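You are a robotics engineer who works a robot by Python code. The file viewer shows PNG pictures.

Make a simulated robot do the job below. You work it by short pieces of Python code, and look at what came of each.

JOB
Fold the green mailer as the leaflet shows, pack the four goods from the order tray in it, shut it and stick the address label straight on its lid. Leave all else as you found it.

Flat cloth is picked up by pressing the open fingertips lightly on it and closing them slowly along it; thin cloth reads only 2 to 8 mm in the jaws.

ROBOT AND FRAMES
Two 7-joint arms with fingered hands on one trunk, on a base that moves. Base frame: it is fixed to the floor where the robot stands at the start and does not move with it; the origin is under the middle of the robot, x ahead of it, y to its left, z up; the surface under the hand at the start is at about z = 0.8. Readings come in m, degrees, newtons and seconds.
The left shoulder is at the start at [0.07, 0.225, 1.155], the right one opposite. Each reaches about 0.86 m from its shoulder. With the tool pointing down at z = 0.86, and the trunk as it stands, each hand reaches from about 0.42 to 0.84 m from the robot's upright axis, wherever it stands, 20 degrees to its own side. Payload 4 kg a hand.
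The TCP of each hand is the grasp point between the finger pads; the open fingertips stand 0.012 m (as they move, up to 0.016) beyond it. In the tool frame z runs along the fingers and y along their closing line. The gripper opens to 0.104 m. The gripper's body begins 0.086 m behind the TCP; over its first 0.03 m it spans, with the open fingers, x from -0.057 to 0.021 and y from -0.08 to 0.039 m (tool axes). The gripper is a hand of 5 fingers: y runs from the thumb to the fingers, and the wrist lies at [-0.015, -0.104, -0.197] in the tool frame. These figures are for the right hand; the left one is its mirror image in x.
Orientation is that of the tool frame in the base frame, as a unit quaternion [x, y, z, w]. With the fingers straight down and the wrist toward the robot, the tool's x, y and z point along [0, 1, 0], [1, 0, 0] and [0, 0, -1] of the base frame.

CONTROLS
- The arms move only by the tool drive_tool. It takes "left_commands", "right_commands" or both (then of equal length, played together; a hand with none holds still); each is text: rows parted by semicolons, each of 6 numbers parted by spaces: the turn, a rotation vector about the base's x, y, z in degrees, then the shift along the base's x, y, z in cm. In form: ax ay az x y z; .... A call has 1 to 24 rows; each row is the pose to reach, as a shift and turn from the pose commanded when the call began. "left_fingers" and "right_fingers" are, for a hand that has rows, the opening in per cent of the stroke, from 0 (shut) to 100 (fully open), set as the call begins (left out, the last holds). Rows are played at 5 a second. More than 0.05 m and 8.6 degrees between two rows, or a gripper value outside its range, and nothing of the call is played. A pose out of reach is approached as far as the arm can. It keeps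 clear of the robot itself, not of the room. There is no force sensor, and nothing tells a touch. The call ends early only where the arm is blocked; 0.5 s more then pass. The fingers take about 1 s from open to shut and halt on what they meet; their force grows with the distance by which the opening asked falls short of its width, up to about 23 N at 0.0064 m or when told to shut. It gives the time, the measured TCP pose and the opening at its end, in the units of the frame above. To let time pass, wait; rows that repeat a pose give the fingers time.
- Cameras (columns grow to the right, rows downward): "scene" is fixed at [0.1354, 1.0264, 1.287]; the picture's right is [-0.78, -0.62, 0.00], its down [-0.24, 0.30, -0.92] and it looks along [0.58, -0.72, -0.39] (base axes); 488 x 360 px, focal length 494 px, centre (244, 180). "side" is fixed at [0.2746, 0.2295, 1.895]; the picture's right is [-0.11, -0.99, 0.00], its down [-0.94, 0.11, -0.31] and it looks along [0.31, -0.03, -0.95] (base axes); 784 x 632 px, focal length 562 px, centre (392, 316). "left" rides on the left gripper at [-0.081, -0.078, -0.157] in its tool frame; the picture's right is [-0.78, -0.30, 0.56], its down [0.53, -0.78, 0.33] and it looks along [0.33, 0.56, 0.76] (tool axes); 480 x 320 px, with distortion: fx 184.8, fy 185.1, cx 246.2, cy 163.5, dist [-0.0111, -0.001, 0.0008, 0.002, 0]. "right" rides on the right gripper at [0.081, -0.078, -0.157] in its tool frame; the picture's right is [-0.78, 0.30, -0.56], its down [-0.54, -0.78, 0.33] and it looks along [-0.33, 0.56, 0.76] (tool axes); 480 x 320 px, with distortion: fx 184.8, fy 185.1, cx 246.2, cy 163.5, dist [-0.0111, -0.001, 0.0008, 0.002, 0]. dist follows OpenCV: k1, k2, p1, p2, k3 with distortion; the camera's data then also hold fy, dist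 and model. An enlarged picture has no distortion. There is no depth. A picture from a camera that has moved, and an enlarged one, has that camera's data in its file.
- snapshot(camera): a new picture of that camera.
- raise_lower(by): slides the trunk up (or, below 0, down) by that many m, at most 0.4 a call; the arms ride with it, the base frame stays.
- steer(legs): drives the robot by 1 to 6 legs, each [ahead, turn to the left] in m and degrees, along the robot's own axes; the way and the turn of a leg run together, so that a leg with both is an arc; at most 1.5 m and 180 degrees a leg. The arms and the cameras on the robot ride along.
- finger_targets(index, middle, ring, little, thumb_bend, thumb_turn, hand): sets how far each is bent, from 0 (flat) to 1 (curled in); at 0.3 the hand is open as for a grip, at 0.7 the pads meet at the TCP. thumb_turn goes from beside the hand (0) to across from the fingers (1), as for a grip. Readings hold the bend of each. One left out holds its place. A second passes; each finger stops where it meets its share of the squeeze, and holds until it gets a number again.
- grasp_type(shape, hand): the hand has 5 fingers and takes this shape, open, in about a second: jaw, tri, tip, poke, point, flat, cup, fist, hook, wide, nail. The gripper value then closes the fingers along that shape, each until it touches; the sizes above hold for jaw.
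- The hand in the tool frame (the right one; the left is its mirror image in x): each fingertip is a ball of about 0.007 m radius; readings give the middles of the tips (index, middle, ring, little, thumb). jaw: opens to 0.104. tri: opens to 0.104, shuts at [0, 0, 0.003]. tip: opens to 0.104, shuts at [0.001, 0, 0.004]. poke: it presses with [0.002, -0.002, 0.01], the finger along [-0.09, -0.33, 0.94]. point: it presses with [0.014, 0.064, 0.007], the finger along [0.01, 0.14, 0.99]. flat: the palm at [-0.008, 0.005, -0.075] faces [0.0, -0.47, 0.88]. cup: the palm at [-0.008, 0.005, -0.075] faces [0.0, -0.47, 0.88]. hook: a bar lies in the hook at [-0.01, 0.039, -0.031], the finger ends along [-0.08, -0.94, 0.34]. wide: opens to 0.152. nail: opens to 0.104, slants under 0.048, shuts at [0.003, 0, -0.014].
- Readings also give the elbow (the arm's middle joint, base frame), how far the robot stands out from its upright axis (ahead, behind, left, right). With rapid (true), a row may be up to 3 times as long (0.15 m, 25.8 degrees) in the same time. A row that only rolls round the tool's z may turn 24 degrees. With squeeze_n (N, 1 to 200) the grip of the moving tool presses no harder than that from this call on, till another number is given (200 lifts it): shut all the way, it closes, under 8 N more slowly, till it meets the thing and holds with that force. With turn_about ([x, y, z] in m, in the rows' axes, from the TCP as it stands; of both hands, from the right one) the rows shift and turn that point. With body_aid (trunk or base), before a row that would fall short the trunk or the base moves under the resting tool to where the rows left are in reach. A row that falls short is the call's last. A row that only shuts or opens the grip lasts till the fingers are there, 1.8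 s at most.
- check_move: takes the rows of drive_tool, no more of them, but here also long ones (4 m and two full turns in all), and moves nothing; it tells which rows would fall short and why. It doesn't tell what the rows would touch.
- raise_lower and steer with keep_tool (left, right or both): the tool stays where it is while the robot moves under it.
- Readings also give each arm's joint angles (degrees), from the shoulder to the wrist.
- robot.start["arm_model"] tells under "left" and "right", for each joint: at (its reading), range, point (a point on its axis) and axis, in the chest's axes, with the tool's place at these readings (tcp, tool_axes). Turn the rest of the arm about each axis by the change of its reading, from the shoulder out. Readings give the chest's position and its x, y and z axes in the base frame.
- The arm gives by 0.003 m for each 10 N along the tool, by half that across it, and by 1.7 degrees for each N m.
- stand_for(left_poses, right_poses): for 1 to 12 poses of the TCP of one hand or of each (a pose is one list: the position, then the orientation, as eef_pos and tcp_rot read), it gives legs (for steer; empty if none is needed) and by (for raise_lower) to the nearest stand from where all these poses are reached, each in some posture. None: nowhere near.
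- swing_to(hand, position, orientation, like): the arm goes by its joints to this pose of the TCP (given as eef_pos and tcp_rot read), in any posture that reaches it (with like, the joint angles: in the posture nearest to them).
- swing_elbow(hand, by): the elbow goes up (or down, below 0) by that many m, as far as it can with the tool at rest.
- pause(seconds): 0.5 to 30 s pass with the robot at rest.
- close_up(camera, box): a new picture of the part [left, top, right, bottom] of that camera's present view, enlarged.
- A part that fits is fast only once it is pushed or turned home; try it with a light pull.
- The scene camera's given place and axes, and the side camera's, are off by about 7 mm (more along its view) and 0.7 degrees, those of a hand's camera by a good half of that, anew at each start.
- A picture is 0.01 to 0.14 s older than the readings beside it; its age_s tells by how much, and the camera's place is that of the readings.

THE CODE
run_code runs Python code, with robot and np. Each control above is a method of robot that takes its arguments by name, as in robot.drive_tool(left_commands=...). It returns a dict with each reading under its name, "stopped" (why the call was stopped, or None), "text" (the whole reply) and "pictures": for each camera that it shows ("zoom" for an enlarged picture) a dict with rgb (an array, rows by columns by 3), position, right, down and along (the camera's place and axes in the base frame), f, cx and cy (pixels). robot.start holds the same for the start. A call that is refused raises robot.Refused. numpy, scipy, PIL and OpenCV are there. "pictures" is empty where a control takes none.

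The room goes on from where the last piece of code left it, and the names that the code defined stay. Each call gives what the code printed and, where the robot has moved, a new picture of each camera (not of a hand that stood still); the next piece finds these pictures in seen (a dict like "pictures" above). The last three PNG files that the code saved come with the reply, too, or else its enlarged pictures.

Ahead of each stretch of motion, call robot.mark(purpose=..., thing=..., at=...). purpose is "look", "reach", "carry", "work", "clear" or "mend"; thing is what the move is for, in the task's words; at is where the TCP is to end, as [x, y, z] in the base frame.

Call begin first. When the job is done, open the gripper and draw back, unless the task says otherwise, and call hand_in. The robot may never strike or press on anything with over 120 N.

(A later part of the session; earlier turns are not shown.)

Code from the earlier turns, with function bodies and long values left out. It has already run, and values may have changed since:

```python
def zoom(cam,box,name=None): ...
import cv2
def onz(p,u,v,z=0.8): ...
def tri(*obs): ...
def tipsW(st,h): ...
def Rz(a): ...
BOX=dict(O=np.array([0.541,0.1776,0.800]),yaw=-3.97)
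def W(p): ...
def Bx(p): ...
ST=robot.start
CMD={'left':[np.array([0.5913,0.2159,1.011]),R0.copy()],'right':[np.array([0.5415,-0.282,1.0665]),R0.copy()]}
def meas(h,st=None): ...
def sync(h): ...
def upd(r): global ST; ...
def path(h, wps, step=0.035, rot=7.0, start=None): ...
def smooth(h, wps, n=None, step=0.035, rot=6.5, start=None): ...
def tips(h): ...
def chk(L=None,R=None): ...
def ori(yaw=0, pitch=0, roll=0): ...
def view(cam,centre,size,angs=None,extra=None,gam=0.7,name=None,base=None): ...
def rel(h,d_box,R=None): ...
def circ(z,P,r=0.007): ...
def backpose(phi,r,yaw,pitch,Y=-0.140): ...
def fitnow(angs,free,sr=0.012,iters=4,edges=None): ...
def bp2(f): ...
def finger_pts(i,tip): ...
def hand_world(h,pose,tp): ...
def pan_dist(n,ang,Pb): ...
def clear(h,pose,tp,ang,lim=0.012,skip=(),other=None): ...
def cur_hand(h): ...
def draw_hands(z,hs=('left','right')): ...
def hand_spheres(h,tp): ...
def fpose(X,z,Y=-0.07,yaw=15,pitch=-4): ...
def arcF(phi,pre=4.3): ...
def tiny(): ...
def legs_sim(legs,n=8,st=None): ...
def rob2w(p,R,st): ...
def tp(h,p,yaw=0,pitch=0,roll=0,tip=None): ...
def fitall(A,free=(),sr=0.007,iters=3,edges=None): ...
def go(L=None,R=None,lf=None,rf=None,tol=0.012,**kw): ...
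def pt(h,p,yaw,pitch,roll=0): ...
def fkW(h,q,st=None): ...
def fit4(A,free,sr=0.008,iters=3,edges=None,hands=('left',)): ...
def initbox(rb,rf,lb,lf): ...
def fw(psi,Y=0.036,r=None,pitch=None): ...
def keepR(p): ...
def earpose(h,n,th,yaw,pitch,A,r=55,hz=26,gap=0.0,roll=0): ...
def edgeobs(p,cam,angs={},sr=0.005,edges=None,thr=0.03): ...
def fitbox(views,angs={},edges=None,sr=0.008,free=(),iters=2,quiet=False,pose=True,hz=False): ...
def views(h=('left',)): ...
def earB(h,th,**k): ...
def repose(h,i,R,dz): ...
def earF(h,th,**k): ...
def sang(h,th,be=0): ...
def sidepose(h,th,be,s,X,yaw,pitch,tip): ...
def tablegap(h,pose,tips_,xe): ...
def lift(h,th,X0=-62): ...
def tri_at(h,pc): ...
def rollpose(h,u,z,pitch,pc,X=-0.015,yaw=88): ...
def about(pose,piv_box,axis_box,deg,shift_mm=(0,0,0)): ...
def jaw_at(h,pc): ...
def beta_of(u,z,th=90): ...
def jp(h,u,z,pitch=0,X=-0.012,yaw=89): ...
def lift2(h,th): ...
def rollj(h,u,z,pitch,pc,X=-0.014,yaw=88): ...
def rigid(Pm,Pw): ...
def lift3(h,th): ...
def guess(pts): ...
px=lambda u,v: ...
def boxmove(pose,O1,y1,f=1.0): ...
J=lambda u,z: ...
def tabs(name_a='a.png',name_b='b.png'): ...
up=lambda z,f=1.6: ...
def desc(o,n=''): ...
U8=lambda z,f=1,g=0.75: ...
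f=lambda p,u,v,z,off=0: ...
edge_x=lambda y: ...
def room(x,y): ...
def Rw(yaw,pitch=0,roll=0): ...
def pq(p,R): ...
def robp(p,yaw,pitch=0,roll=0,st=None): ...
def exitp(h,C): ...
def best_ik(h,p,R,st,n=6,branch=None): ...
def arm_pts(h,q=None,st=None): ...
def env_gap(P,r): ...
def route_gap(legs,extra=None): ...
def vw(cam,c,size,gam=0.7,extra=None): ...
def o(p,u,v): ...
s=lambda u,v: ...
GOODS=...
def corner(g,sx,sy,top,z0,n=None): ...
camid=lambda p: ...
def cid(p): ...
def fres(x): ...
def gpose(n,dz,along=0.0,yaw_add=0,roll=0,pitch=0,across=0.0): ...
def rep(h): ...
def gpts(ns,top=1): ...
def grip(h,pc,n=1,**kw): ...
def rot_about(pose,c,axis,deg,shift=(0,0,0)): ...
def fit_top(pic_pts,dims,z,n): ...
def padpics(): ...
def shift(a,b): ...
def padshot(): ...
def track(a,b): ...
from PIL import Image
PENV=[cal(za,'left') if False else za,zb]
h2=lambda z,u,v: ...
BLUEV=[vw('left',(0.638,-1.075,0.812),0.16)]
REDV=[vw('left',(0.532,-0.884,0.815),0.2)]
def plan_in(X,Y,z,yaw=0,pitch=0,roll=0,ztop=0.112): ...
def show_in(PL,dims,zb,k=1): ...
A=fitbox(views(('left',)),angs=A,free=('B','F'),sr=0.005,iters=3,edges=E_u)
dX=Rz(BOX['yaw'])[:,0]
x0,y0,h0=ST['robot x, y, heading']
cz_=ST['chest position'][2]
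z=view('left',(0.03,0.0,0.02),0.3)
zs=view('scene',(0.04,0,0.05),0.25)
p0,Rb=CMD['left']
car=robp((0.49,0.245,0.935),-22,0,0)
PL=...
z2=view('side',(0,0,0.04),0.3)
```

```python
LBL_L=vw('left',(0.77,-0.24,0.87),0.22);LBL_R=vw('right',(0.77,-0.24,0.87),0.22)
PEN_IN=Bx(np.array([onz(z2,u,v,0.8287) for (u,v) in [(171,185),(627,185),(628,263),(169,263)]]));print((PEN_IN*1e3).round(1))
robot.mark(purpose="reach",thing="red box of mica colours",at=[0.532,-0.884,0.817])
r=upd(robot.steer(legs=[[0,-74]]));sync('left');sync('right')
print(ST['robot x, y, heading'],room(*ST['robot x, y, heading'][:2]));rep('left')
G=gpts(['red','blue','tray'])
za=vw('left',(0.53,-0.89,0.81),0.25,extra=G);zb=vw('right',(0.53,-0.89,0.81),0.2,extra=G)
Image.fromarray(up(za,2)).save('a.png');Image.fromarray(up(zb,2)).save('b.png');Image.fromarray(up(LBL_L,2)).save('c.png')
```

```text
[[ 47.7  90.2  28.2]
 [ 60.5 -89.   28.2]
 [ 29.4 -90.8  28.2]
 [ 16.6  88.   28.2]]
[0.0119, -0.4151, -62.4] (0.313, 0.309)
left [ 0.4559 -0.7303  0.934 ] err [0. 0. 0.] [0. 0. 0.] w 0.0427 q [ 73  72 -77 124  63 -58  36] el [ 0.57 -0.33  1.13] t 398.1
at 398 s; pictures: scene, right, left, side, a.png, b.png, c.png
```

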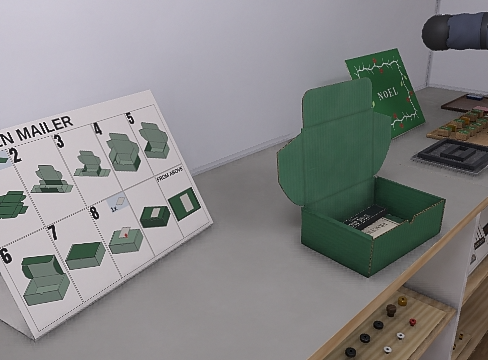

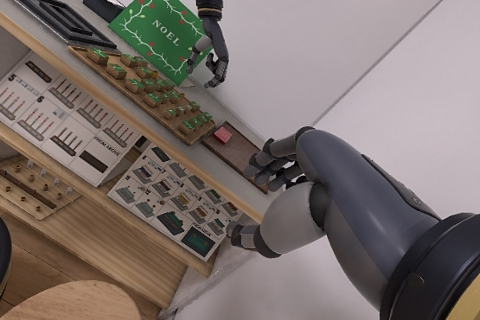

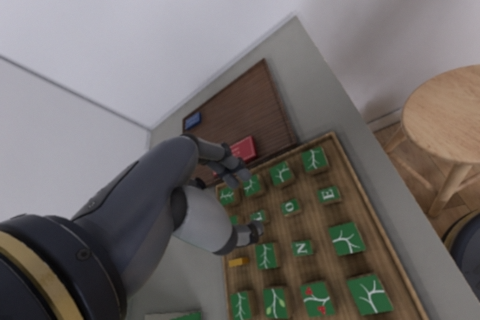

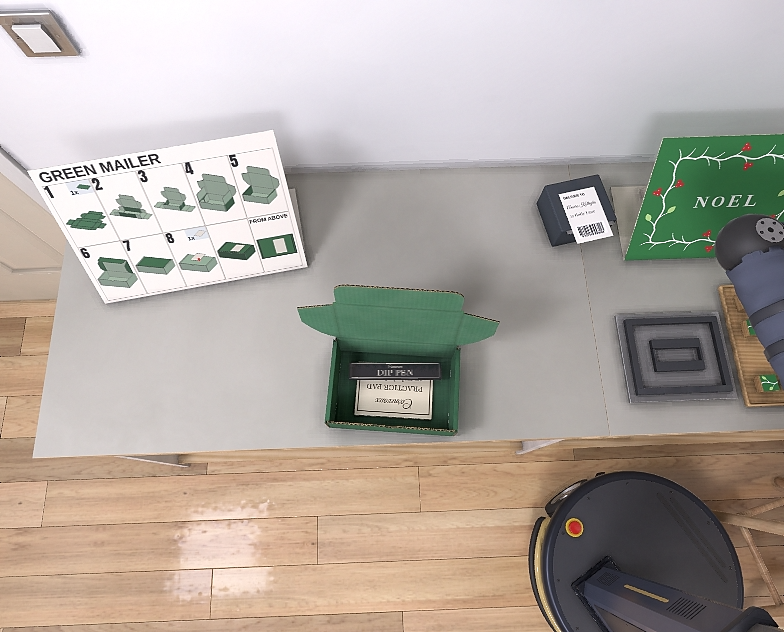

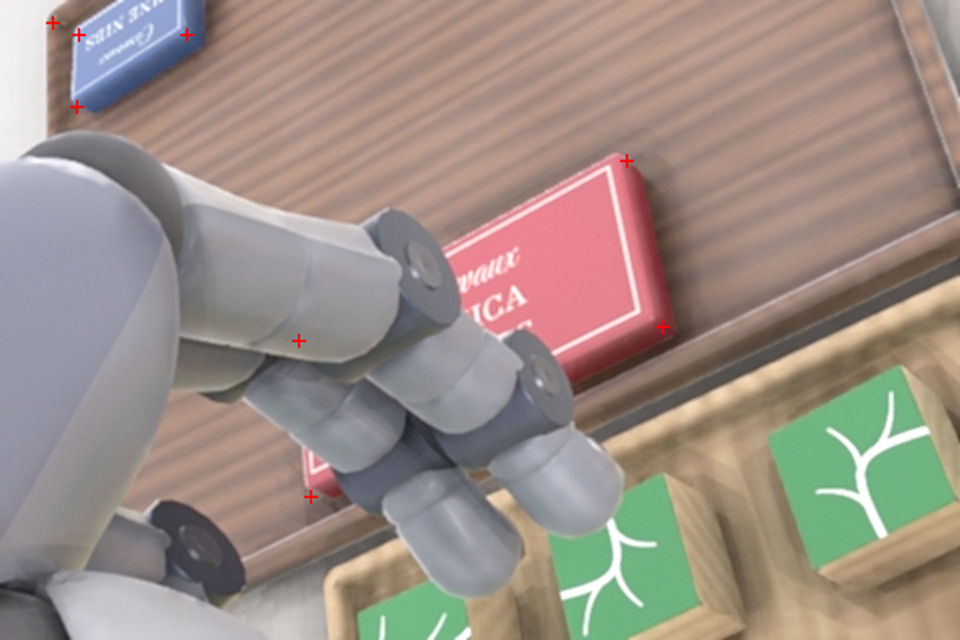

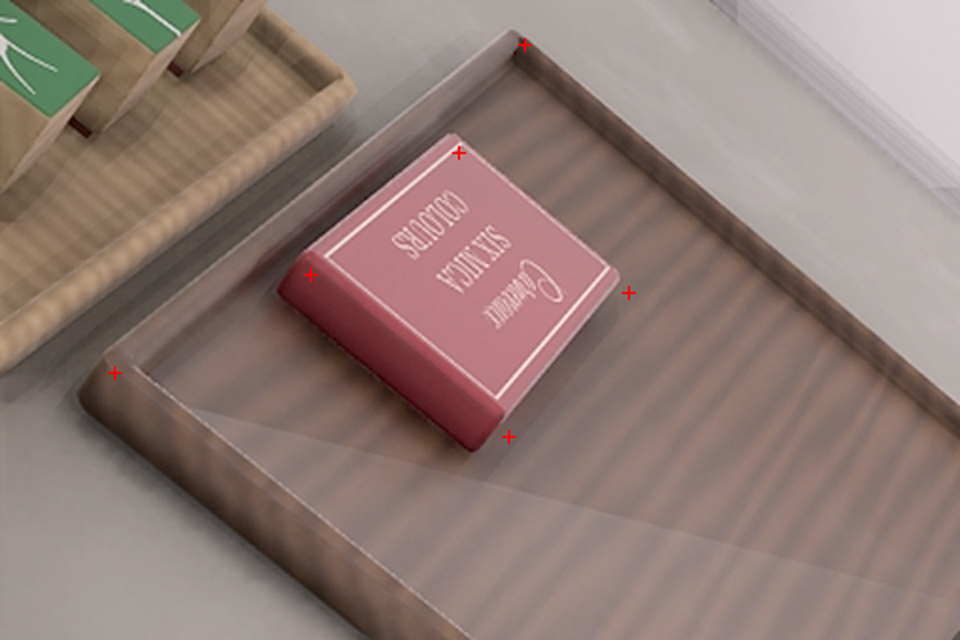

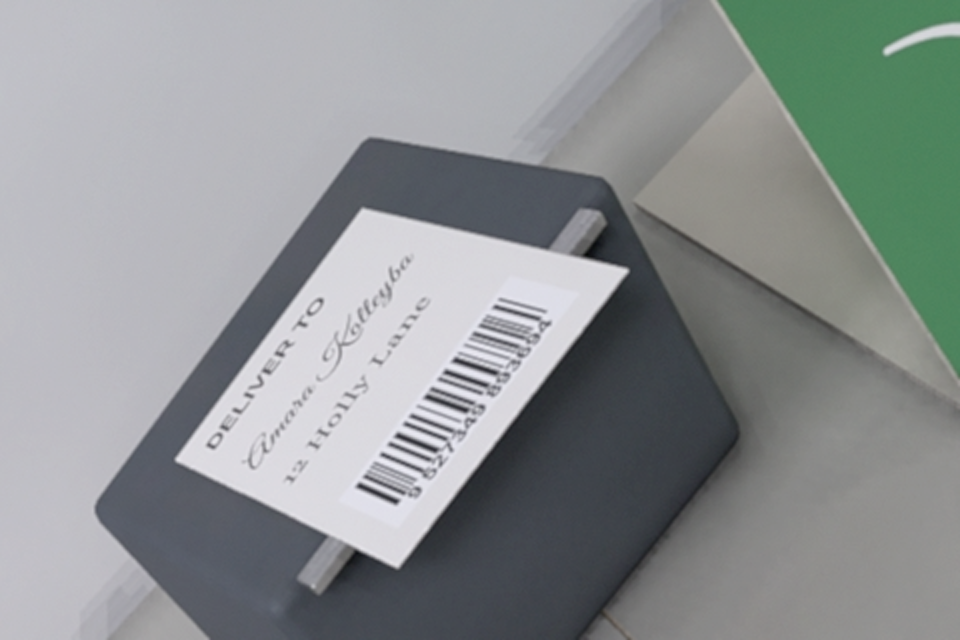

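```python
z0=PENV[0]
print(tri(h2(z0,452,422),h2(za,607,163)),tri(h2(z0,387,503),h2(za,641,314)))
print('with right',tri(h2(zb,497,398),h2(za,607,163)),tri(h2(zb,322,259),h2(za,641,314)))
Image.fromarray(up(REDV[0],2)).save('a.png')
Image.fromarray(cv2.resize(U8({'rgb':z0['raw']})[150:320,50:290],None,fx=4,fy=4,interpolation=cv2.INTER_CUBIC)).save('b.png')
zb2=vw('right',(0.5,-0.855,0.812),0.085);Image.fromarray(up(zb2,2)).save('c.png')
```

```text
(array([ 0.4771, -0.9011,  0.8215]), [0.0011, 0.0011]) (array([ 0.482 , -0.8587,  0.8196]), [0.0, 0.0])
with right (array([ 0.4768, -0.8987,  0.8224]), [0.0018, 0.0018]) (array([ 0.4807, -0.8561,  0.8209]), [0.0014, 0.0014])
at 398 s; pictures: a.png, b.png, c.png
```

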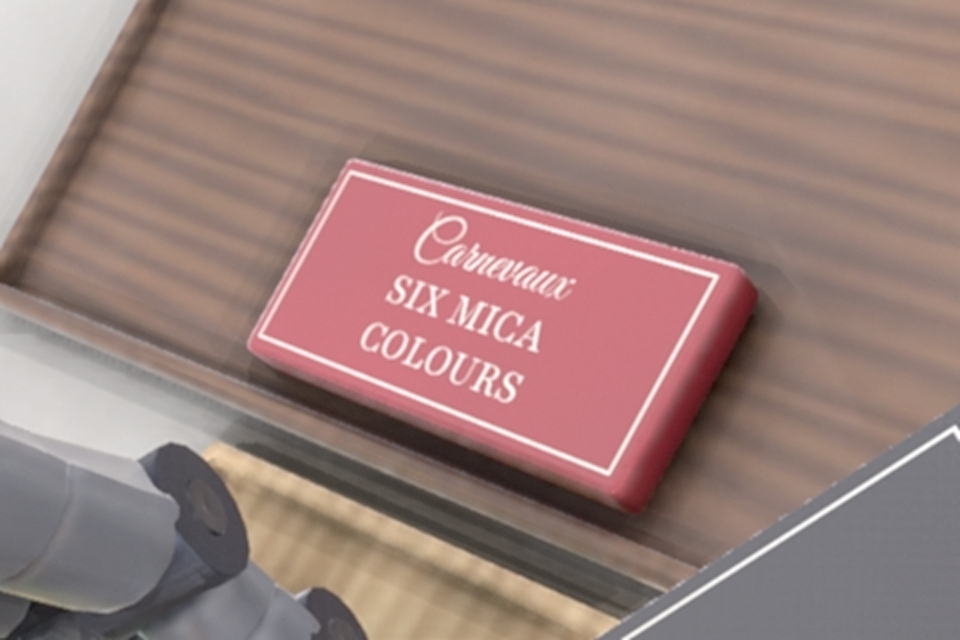

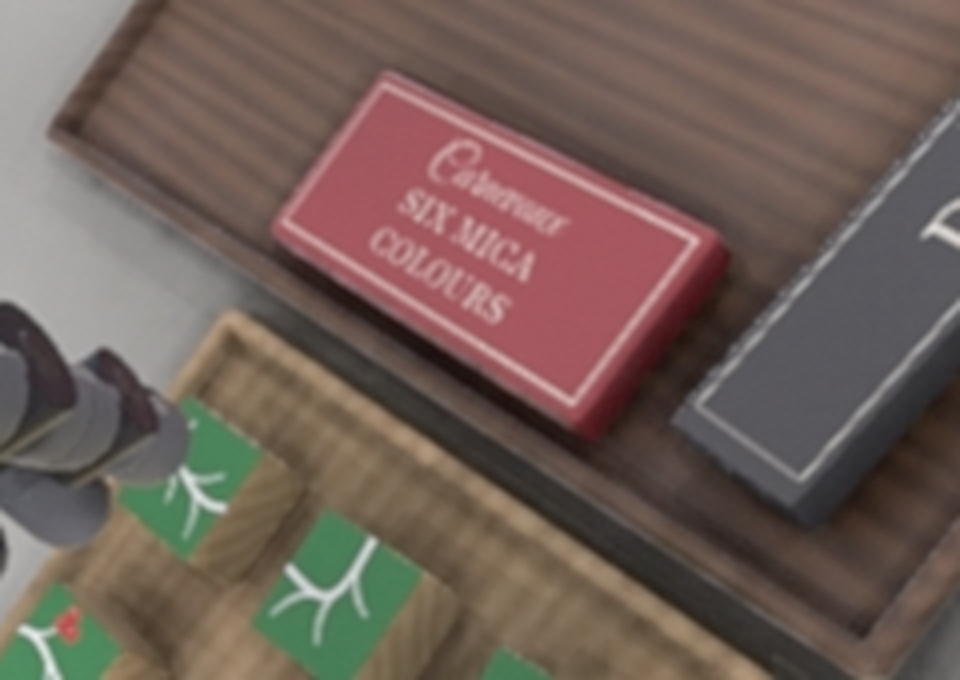

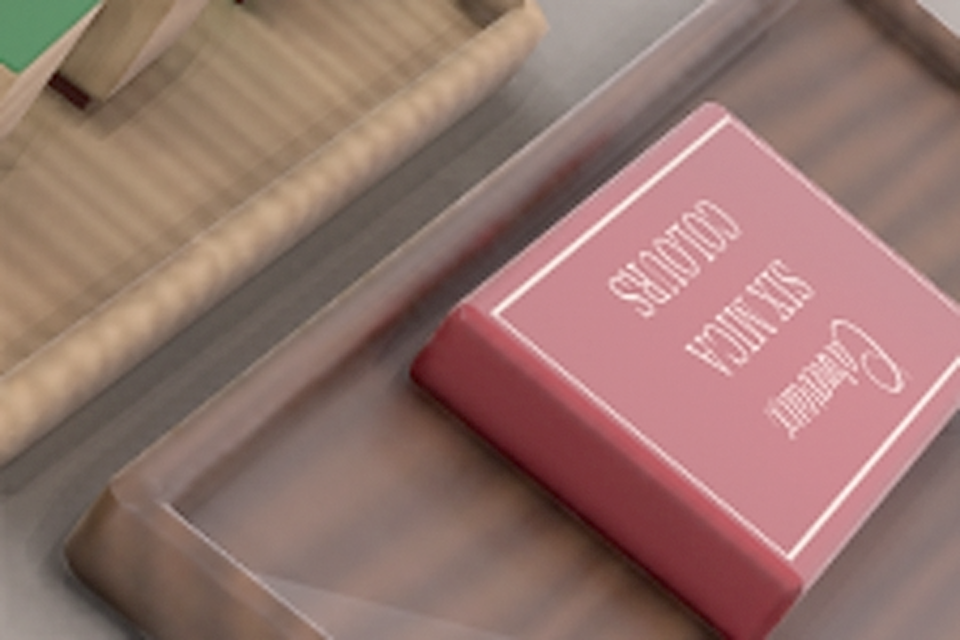

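```python
zr=REDV[0]
P=np.array([onz(*h2(zr,*q),0.8205) for q in [(351,171),(716,277),(609,472),(259,336)]]);print(P.round(4),P.mean(0))
d=P[0]+P[3]-P[1]-P[2];yaw_r=np.degrees(np.arctan2(d[1],d[0]));print(yaw_r,np.linalg.norm(d)/2,np.linalg.norm(P[0]+P[1]-P[2]-P[3])/2)
print('outline',np.array([onz(*h2(zr,*q),0.8195) for q in [(349,157),(742,266),(620,502),(246,346)]]).round(4))
print('rim inner/outer',np.array([onz(*h2(zr,*q),0.8125) for q in [(10,286),(400,449),(670,562),(400,474)]]).round(4))
GOODS['red'][:]=[P.mean(0)[0],P.mean(0)[1],yaw_r,0.111,0.050,0.014]
g=gpose('red',0.0225,yaw_add=-90,across=0.002)
PL=smooth('left',[(g[0]+[-0.01,0.02,0.10],g[1]),(g[0]+[0,0,0.015],g[1])],step=0.04);PL+=path('left',[(g[0],g[1],0.008)],start=PL[-1]);chk(L=PL)
robot.mark(purpose="reach",thing="red box of mica colours",at=list(g[0]))
ok=go(L=PL,lf=58);rep('left');print(tipsW(ST,'left').round(4))
G=gpts(['red'])
za=vw('left',(0.53,-0.885,0.815),0.2,extra=G);zb=vw('right',(0.53,-0.875,0.82),0.12)
Image.fromarray(up(za,2)).save('a.png');Image.fromarray(up(zb,2)).save('b.png')
```

```text
[[ 0.5815 -0.9088  0.8205]
 [ 0.4792 -0.9     0.8205]
 [ 0.4826 -0.8581  0.8205]
 [ 0.5851 -0.866   0.8205]] [ 0.5321 -0.8833  0.8205]
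-4.651571712122706 0.10276462015444343 0.04247965974089887
outline [[ 0.5852 -0.9125  0.8195]
 [ 0.4756 -0.9036  0.8195]
 [ 0.4782 -0.8535  0.8195]
 [ 0.5887 -0.8633  0.8195]]
rim inner/outer [[ 0.6898 -0.8639  0.8125]
 [ 0.5393 -0.8525  0.8125]
 [ 0.4673 -0.8469  0.8125]
 [ 0.5363 -0.8473  0.8125]]
every row is in reach
left fingertips at the last pose, as now bent (base frame): [[0.521, -0.912, 0.825], [0.539, -0.914, 0.825], [0.558, -0.88, 0.885], [0.569, -0.879, 0.891], [0.535, -0.856, 0.826]]
left [ 0.5344 -0.8844  0.8298] err [2.4 0.8 0.8] [ 0.3 -0.  -0.3] w 0.0602 q [ 68  44 -78  74  79 -46  -5] el [ 0.54 -0.48  1.07] t 400.3
[[ 0.5216 -0.9203  0.8257]
 [ 0.5399 -0.9225  0.826 ]
 [ 0.56   -0.8797  0.8851]
 [ 0.5705 -0.8792  0.8914]
 [ 0.5368 -0.8465  0.8251]]
at 400 s; pictures: scene, left, side, a.png, b.png
```

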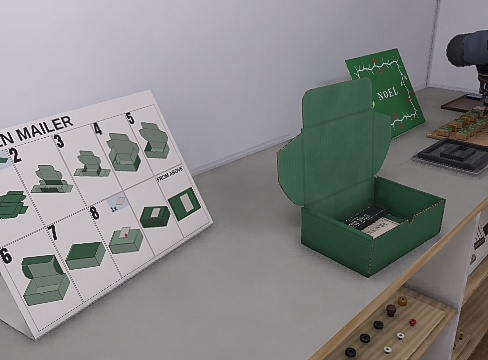

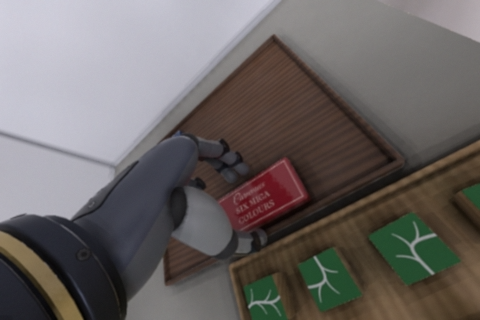

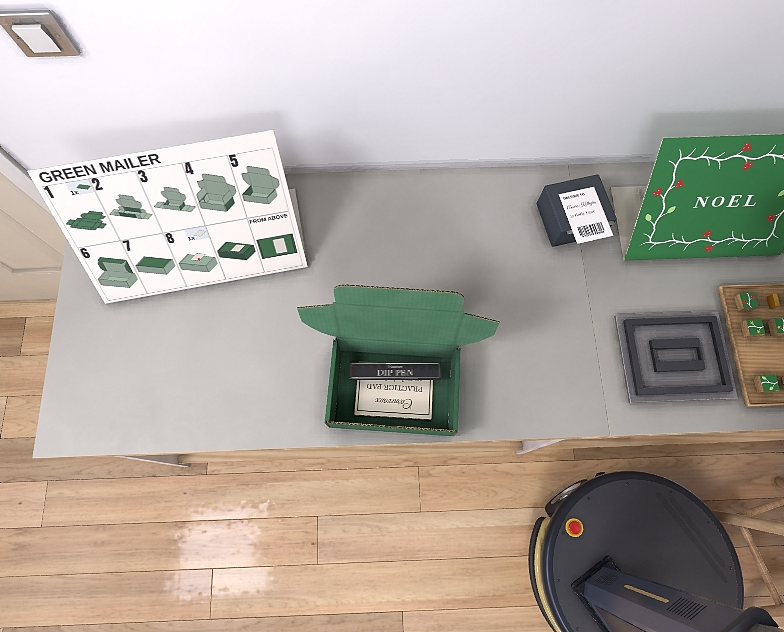

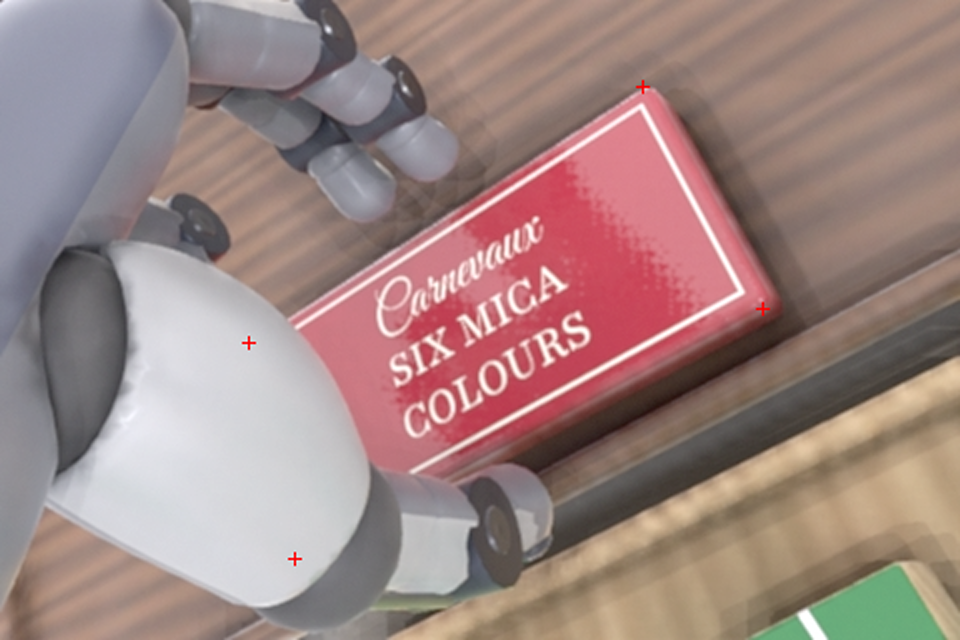

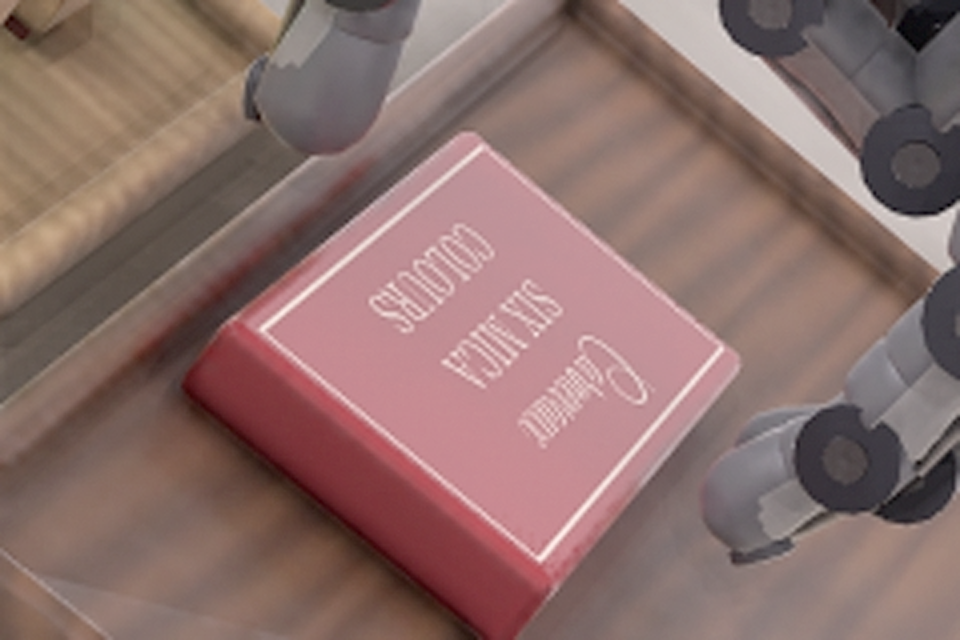

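```python
p0,Rg=CMD['left'];dy=Rg[:,1]
pts=[p0+[-0.001,0,-0.0025]+dy*0.001,p0+[-0.0015,0,-0.0045]+dy*0.002,p0+[-0.0015,0,-0.0045]+dy*0.007,p0+[-0.0015,0,-0.0045]+dy*0.012,p0+[-0.0015,0,-0.005]+dy*0.016]
ok=go(L=[(p,Rg) for p in pts]);rep('left');print(tipsW(ST,'left').round(4))
za=vw('left',(0.53,-0.89,0.815),0.2,extra=G);zb=vw('right',(0.53,-0.88,0.82),0.12)
Image.fromarray(up(za,2)).save('a.png');Image.fromarray(up(zb,2)).save('b.png')
```

```text
left [ 0.5294 -0.9001  0.8242] err [0.2 1.1 0.2] [ 0.3 -0.  -0.3] w 0.0601 q [ 68  41 -78  70  79 -45  -6] el [ 0.54 -0.49  1.07] t 401.6
[[ 0.5166 -0.936   0.8201]
 [ 0.5349 -0.9382  0.8204]
 [ 0.555  -0.8954  0.8795]
 [ 0.5655 -0.8949  0.8858]
 [ 0.5318 -0.8622  0.8195]]
at 402 s; pictures: scene, left, side, a.png, b.png
```

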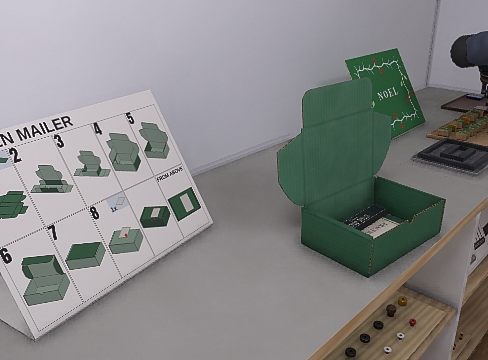

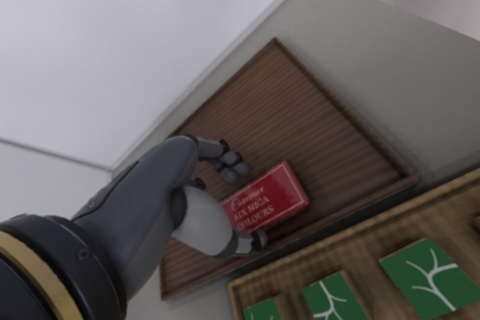

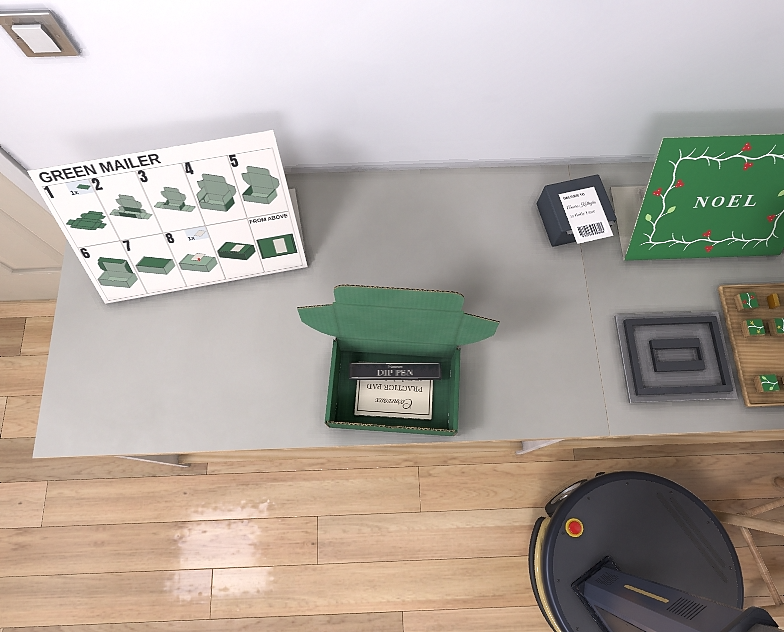

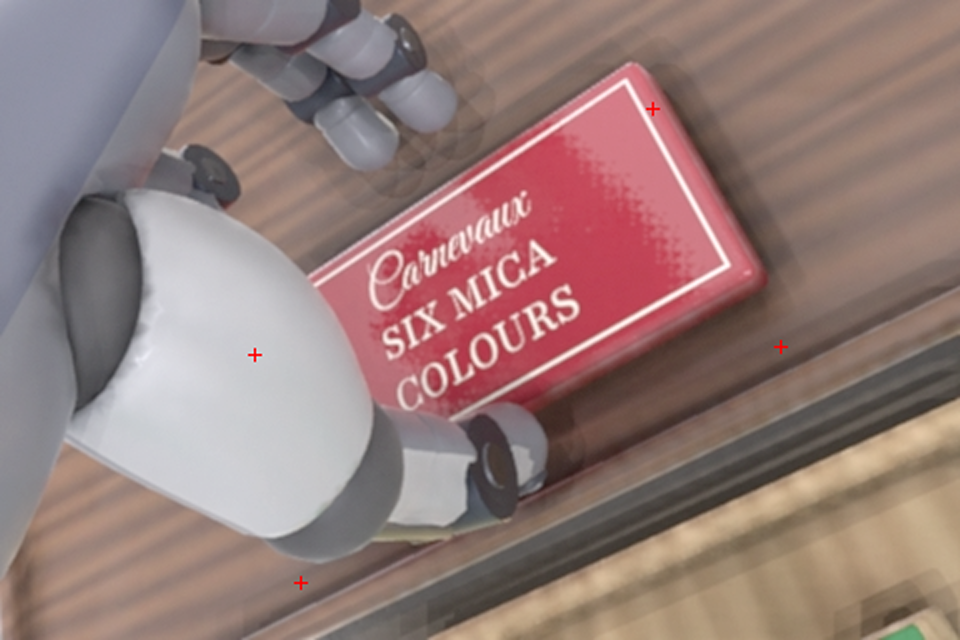

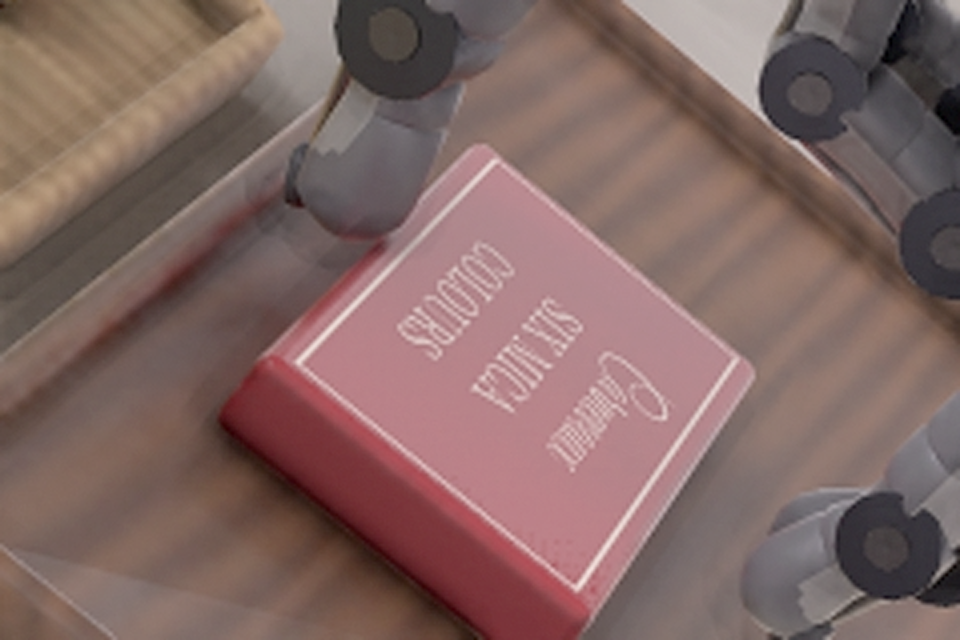

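```python
p0,Rg=CMD['left']
ok=go(L=[(p0+[0.0005,0,-0.0025]-dy*0.001,Rg),(p0+[0.001,0,-0.0046]-dy*0.001,Rg)]);print(tipsW(ST,'left').round(4))
grip('left',0,squeeze_n=9);rep('left');print(tipsW(ST,'left').round(4),ST['left_fingertips'])
za=vw('left',(0.53,-0.895,0.815),0.2);zb=vw('right',(0.53,-0.895,0.82),0.12)
Image.fromarray(up(za,2)).save('a.png');Image.fromarray(up(zb,2)).save('b.png')
```

```text
[[ 0.5176 -0.9352  0.8149]
 [ 0.536  -0.9374  0.8151]
 [ 0.5561 -0.8945  0.8742]
 [ 0.5666 -0.8939  0.8805]
 [ 0.5329 -0.8613  0.8152]]
left [ 0.5305 -0.8993  0.8186] err [ 0.3  0.9 -0.8] [ 0.3  0.1 -0.3] w 0.0463 q [ 68  41 -79  69  80 -44  -7] el [ 0.54 -0.49  1.07] t 403.6
[[ 0.5202 -0.9281  0.8144]
 [ 0.5373 -0.9293  0.814 ]
 [ 0.5561 -0.8953  0.8778]
 [ 0.5673 -0.8937  0.8827]
 [ 0.5328 -0.8679  0.8151]] [[-0.0078, 0.0296, 0.004], [0.0094, 0.0293, 0.0044], [0.025, -0.0065, -0.0592], [0.036, -0.0091, -0.0641], [-0.0004, -0.0315, 0.0037]]
at 404 s; pictures: scene, left, side, a.png, b.png
```

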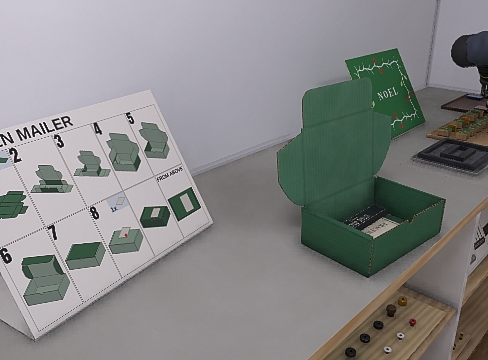

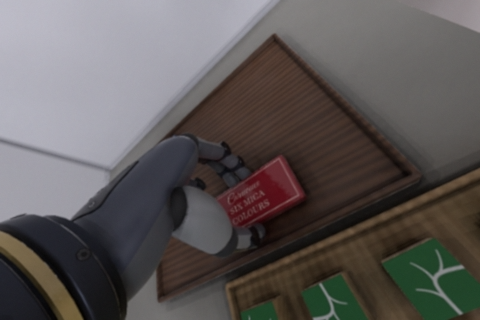

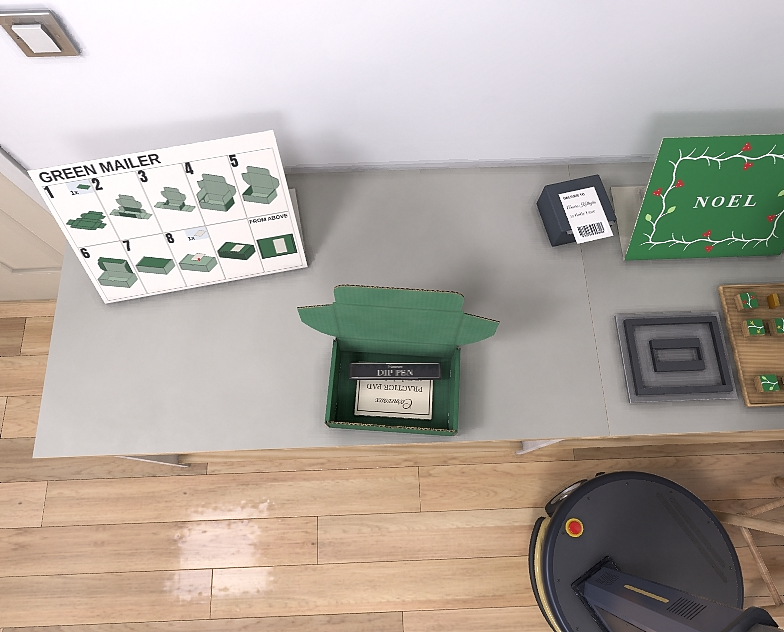

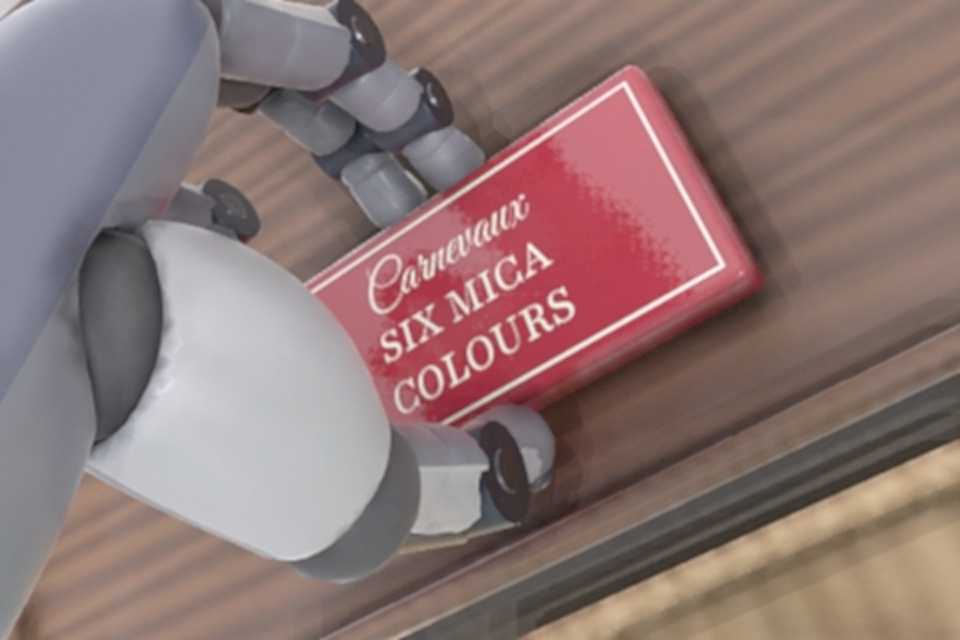

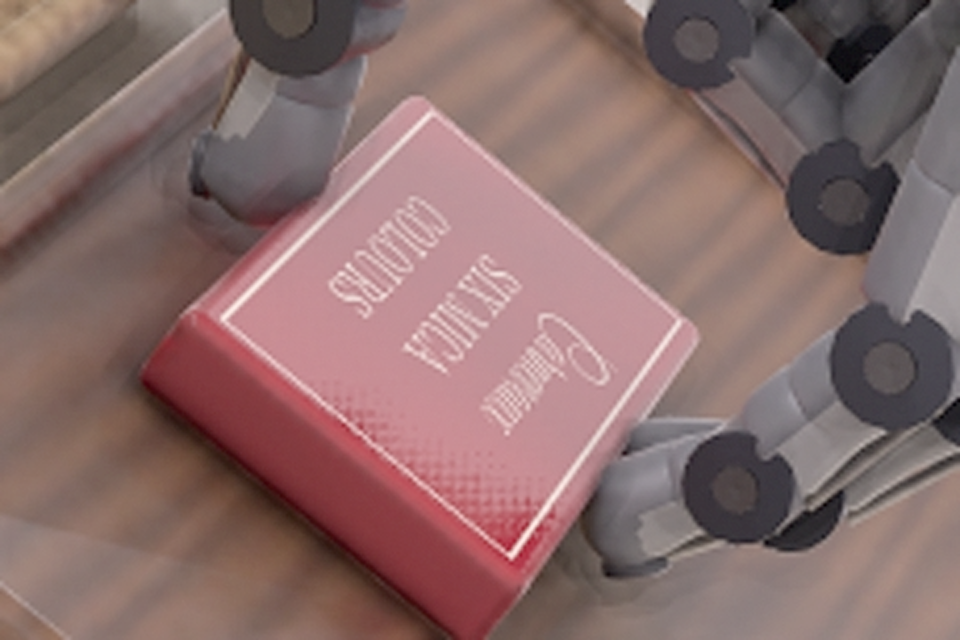

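```python
pa=zoom('left',[180,115,372,295])
p0,R0_=CMD['left']
robot.mark(purpose="carry",thing="red box of mica colours",at=list(W((-0.02,0.0,0.023))))
PL=path('left',[(p0+[0,0,0.012],R0_,0.006),(p0+[0,0,0.04],R0_,0.014)])
ok=go(L=PL);rep('left');print(ST['left_fingertips'])
pb=zoom('left',[180,115,372,295]);zd=vw('right',(0.53,-0.895,0.85),0.16)
Image.fromarray(np.hstack([U8(pa),U8(pb)])).save('a.png');Image.fromarray(up(zd,2)).save('b.png')
```

```text
left [ 0.5307 -0.9013  0.8583] err [ 0.5 -1.1 -1.1] [ 0.2  0.1 -0.2] w 0.045 q [ 71  42 -78  72  80 -48  -5] el [ 0.54 -0.49  1.09] t 404.8
[[-0.0092, 0.0271, 0.0036], [0.0091, 0.0283, 0.0046], [0.0247, -0.0059, -0.0654], [0.0361, -0.0065, -0.0708], [-0.0004, -0.0315, 0.0037]]
at 405 s; pictures: scene, left, side, a.png, b.png
```

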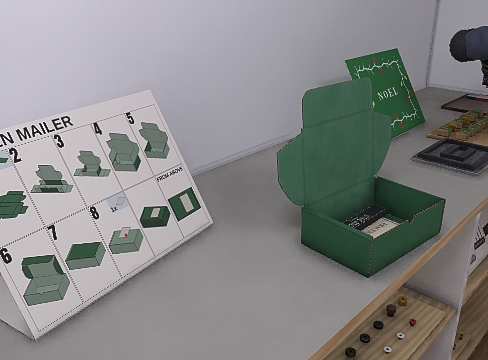

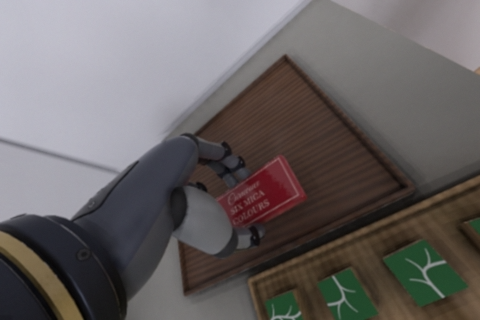

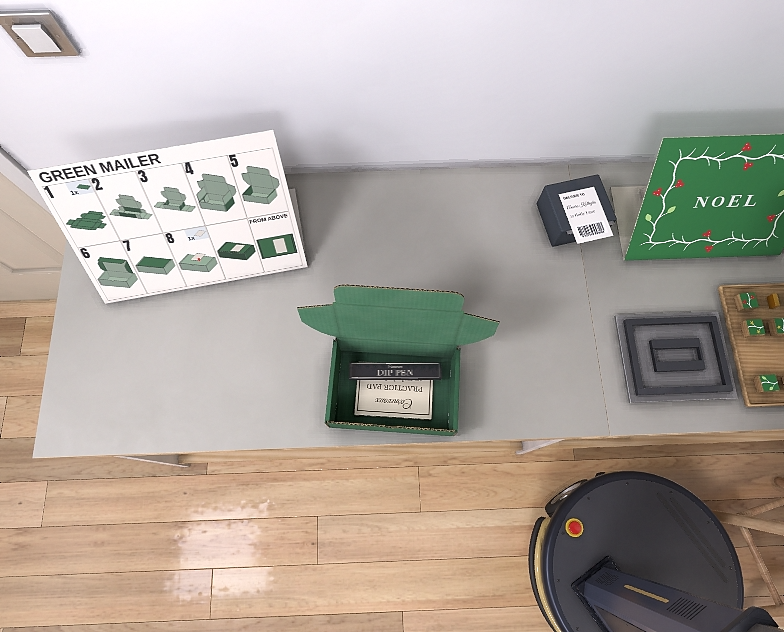

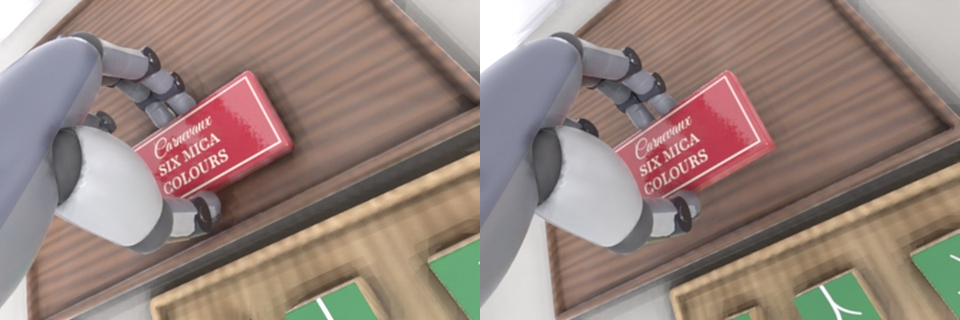

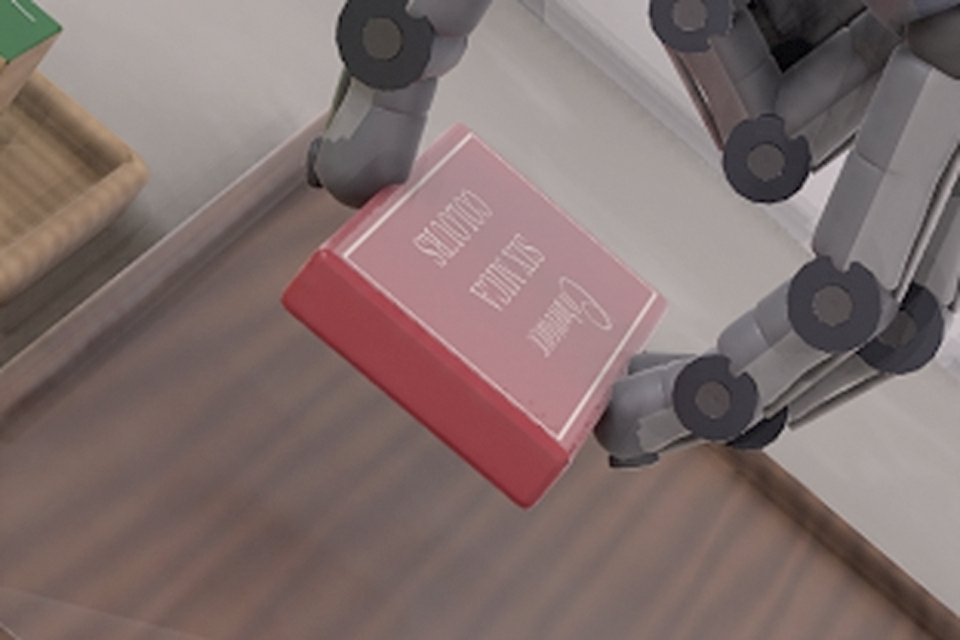

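```python
car=robp((0.49,0.245,0.925),-22,0,0)
PL=smooth('left',[(CMD['left'][0]+[-0.005,0.0,0.07],CMD['left'][1]),car],step=0.04)
ok=go(L=PL);rep('left');print(ST['left_fingertips'])
BLUEV.append(vw('left',(0.638,-1.075,0.812),0.16))
route_gap([[0,74]])
t=np.array(ST['left_fingertips'])
if ok and t[:2,1].mean()-t[4,1]>0.0575:
    r=upd(robot.steer(legs=[[0,74]]));sync('left');sync('right')
    print(ST['robot x, y, heading'],room(*ST['robot x, y, heading'][:2]));rep('left');print(ST['left_fingertips'])
pc_=zoom('left',[180,115,372,295])
Image.fromarray(np.hstack([U8(pb),U8(pc_)])).save('a.png')
zz=vw('side',meas('left')[0],0.25);Image.fromarray(zz['im']).save('b.png')
```

```text
left [ 0.4569 -0.7335  0.9238] err [ 0.  -1.5 -1.2] [-0.   0.2 -0.3] w 0.045 q [ 74  71 -80 123  62 -57  36] el [ 0.57 -0.34  1.13] t 406.7
[[-0.0092, 0.0271, 0.0036], [0.0091, 0.0283, 0.0046], [0.0251, -0.004, -0.0668], [0.0364, -0.0056, -0.0701], [-0.0004, -0.0315, 0.0037]]
{'l:mailer': 0.076, 'l:things': 0.068, 'l:noel': 0.089, 'l:wall': 0.374, 'r:mailer': 0.504, 'r:things': 0.09, 'r:noel': 0.143, 'r:wall': 0.118} base room [0.313 0.309] end [ 0.012 -0.415 11.7  ]
[0.0126, -0.4121, 10.3] (0.313, 0.312)
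left [ 0.4505 -0.0838  0.9239] err [0. 0. 0.] [0. 0. 0.] w 0.0439 q [ 74  71 -80 123  62 -57  37] el [0.11 0.15 1.13] t 410.4
[[-0.0092, 0.0271, 0.0036], [0.0091, 0.0283, 0.0046], [0.0251, -0.004, -0.0668], [0.0364, -0.0056, -0.0701], [-0.0004, -0.0315, 0.0037]]
at 410 s; pictures: scene, right, left, side, a.png, b.png
```

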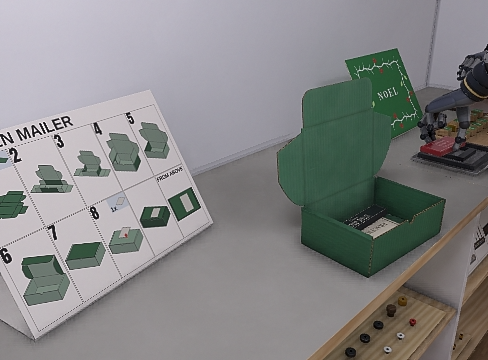

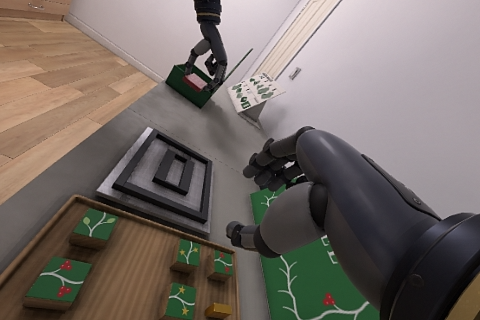

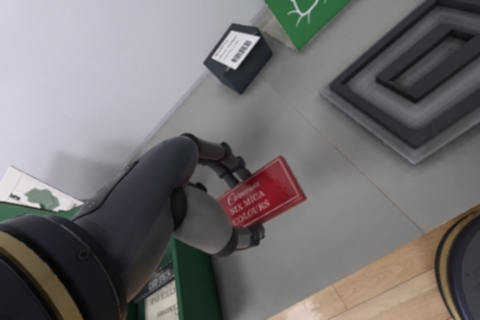

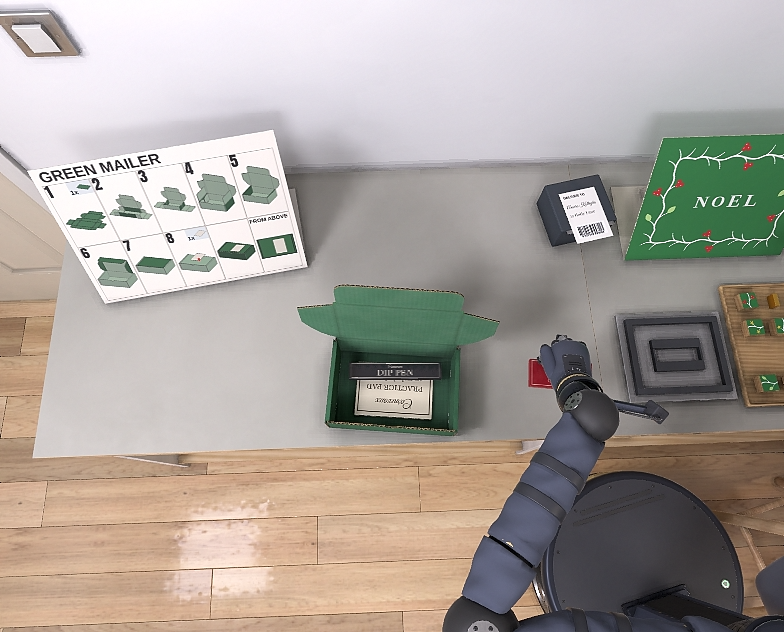

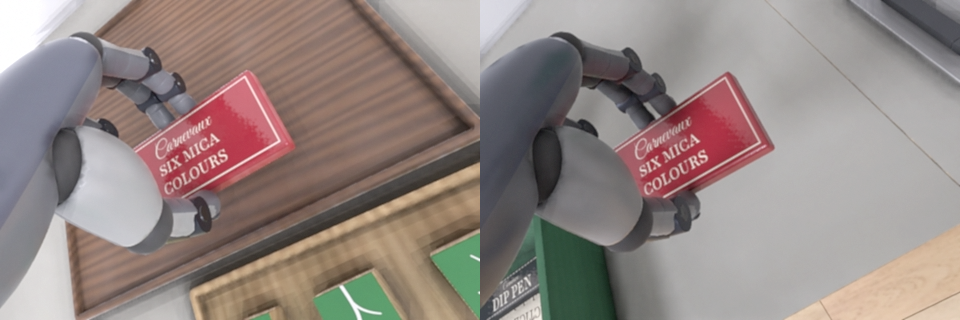

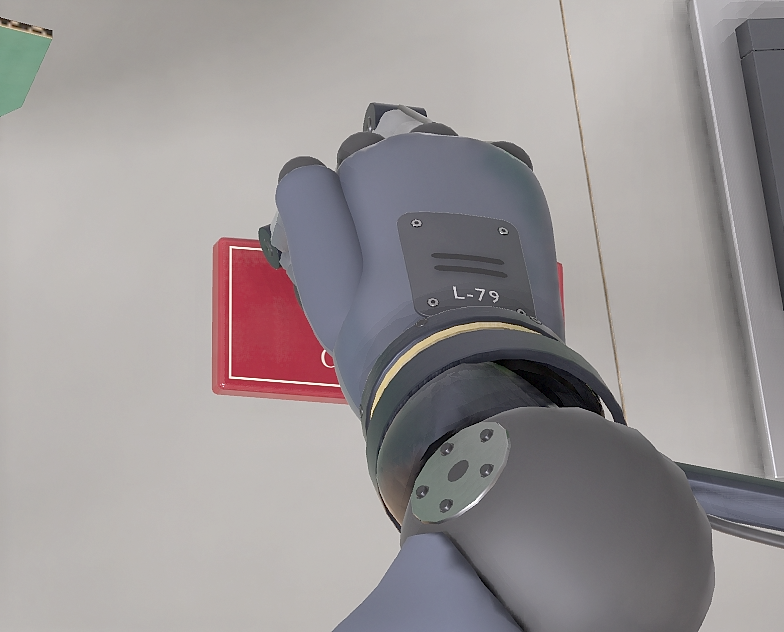

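```python
Rb=ori(2,0,0);low=W((-0.0195,-0.026,0.0255))
PL=smooth('left',[(W((-0.005,-0.17,0.13)),ori(0,0,0)),(W((-0.012,-0.04,0.14)),ori(2,0,0)),(W((-0.015,-0.026,0.105)),Rb)],step=0.035,rot=6.0)
PL+=path('left',[(W((-0.0185,-0.026,0.05)),Rb,0.024),(low+[0,0,0.006],Rb,0.01),(low,Rb,0.007)],start=PL[-1])
show_in(PL[-8:],(0.111,0.05),0.012);chk(L=PL)
robot.mark(purpose="carry",thing="red box of mica colours",at=list(low))
ok=go(L=PL);rep('left');print(tips('left'))
z=view('left',(-0.01,-0.026,0.02),0.28);z2=view('side',(0,0,0.04),0.3);zs=view('scene',(0.0,0,0.05),0.25)
Image.fromarray(up(z,2)).save('a.png');Image.fromarray(z2['im']).save('b.png');Image.fromarray(up(zs,2)).save('c.png')
```

```text
[-13. -42. 119.] sR 32 | 
[-15. -26. 105.] iR 33 | 
[-16. -26.  87.] iR 29 | 
[-17. -26.  68.] eBR 28 | F/f4:8 F/t4:8
[-19. -26.  50.] eBR 28 | F/f4:7 F/t4:7
[-19. -26.  41.] floor 26 | F/f4:7 F/t4:7 F/thenar:11
[-19. -26.  31.] floor 16 | F/thenar:6 F/f4:7 F/t4:7
[-19. -26.  25.] floor 10 | F/thenar:4 F/f4:7 F/t4:7 floor/t1:11 floor/t4:12 floor/t0:12
every row is in reach
left fingertips at the last pose, as now bent (base frame): [[0.473, 0.176, 0.822], [0.476, 0.194, 0.822], [0.446, 0.214, 0.892], [0.446, 0.226, 0.896], [0.415, 0.194, 0.823]]
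left [0.4469 0.1912 0.8279] err [0.3 2.7 1.9] [ 0.1 -0.2 -0.3] w 0.0439 q [ 59  78 -77  78 106 -37 -30] el [0.06 0.15 1.12] t 414.0
[[  7.7 -31.6  23.8]
 [  8.3 -13.3  22.9]
 [-24.6   1.5  94.3]
 [-26.6  12.7  97.6]
 [-51.2 -24.6  23.6]]
at 414 s; pictures: scene, left, side, a.png, b.png, c.png
```

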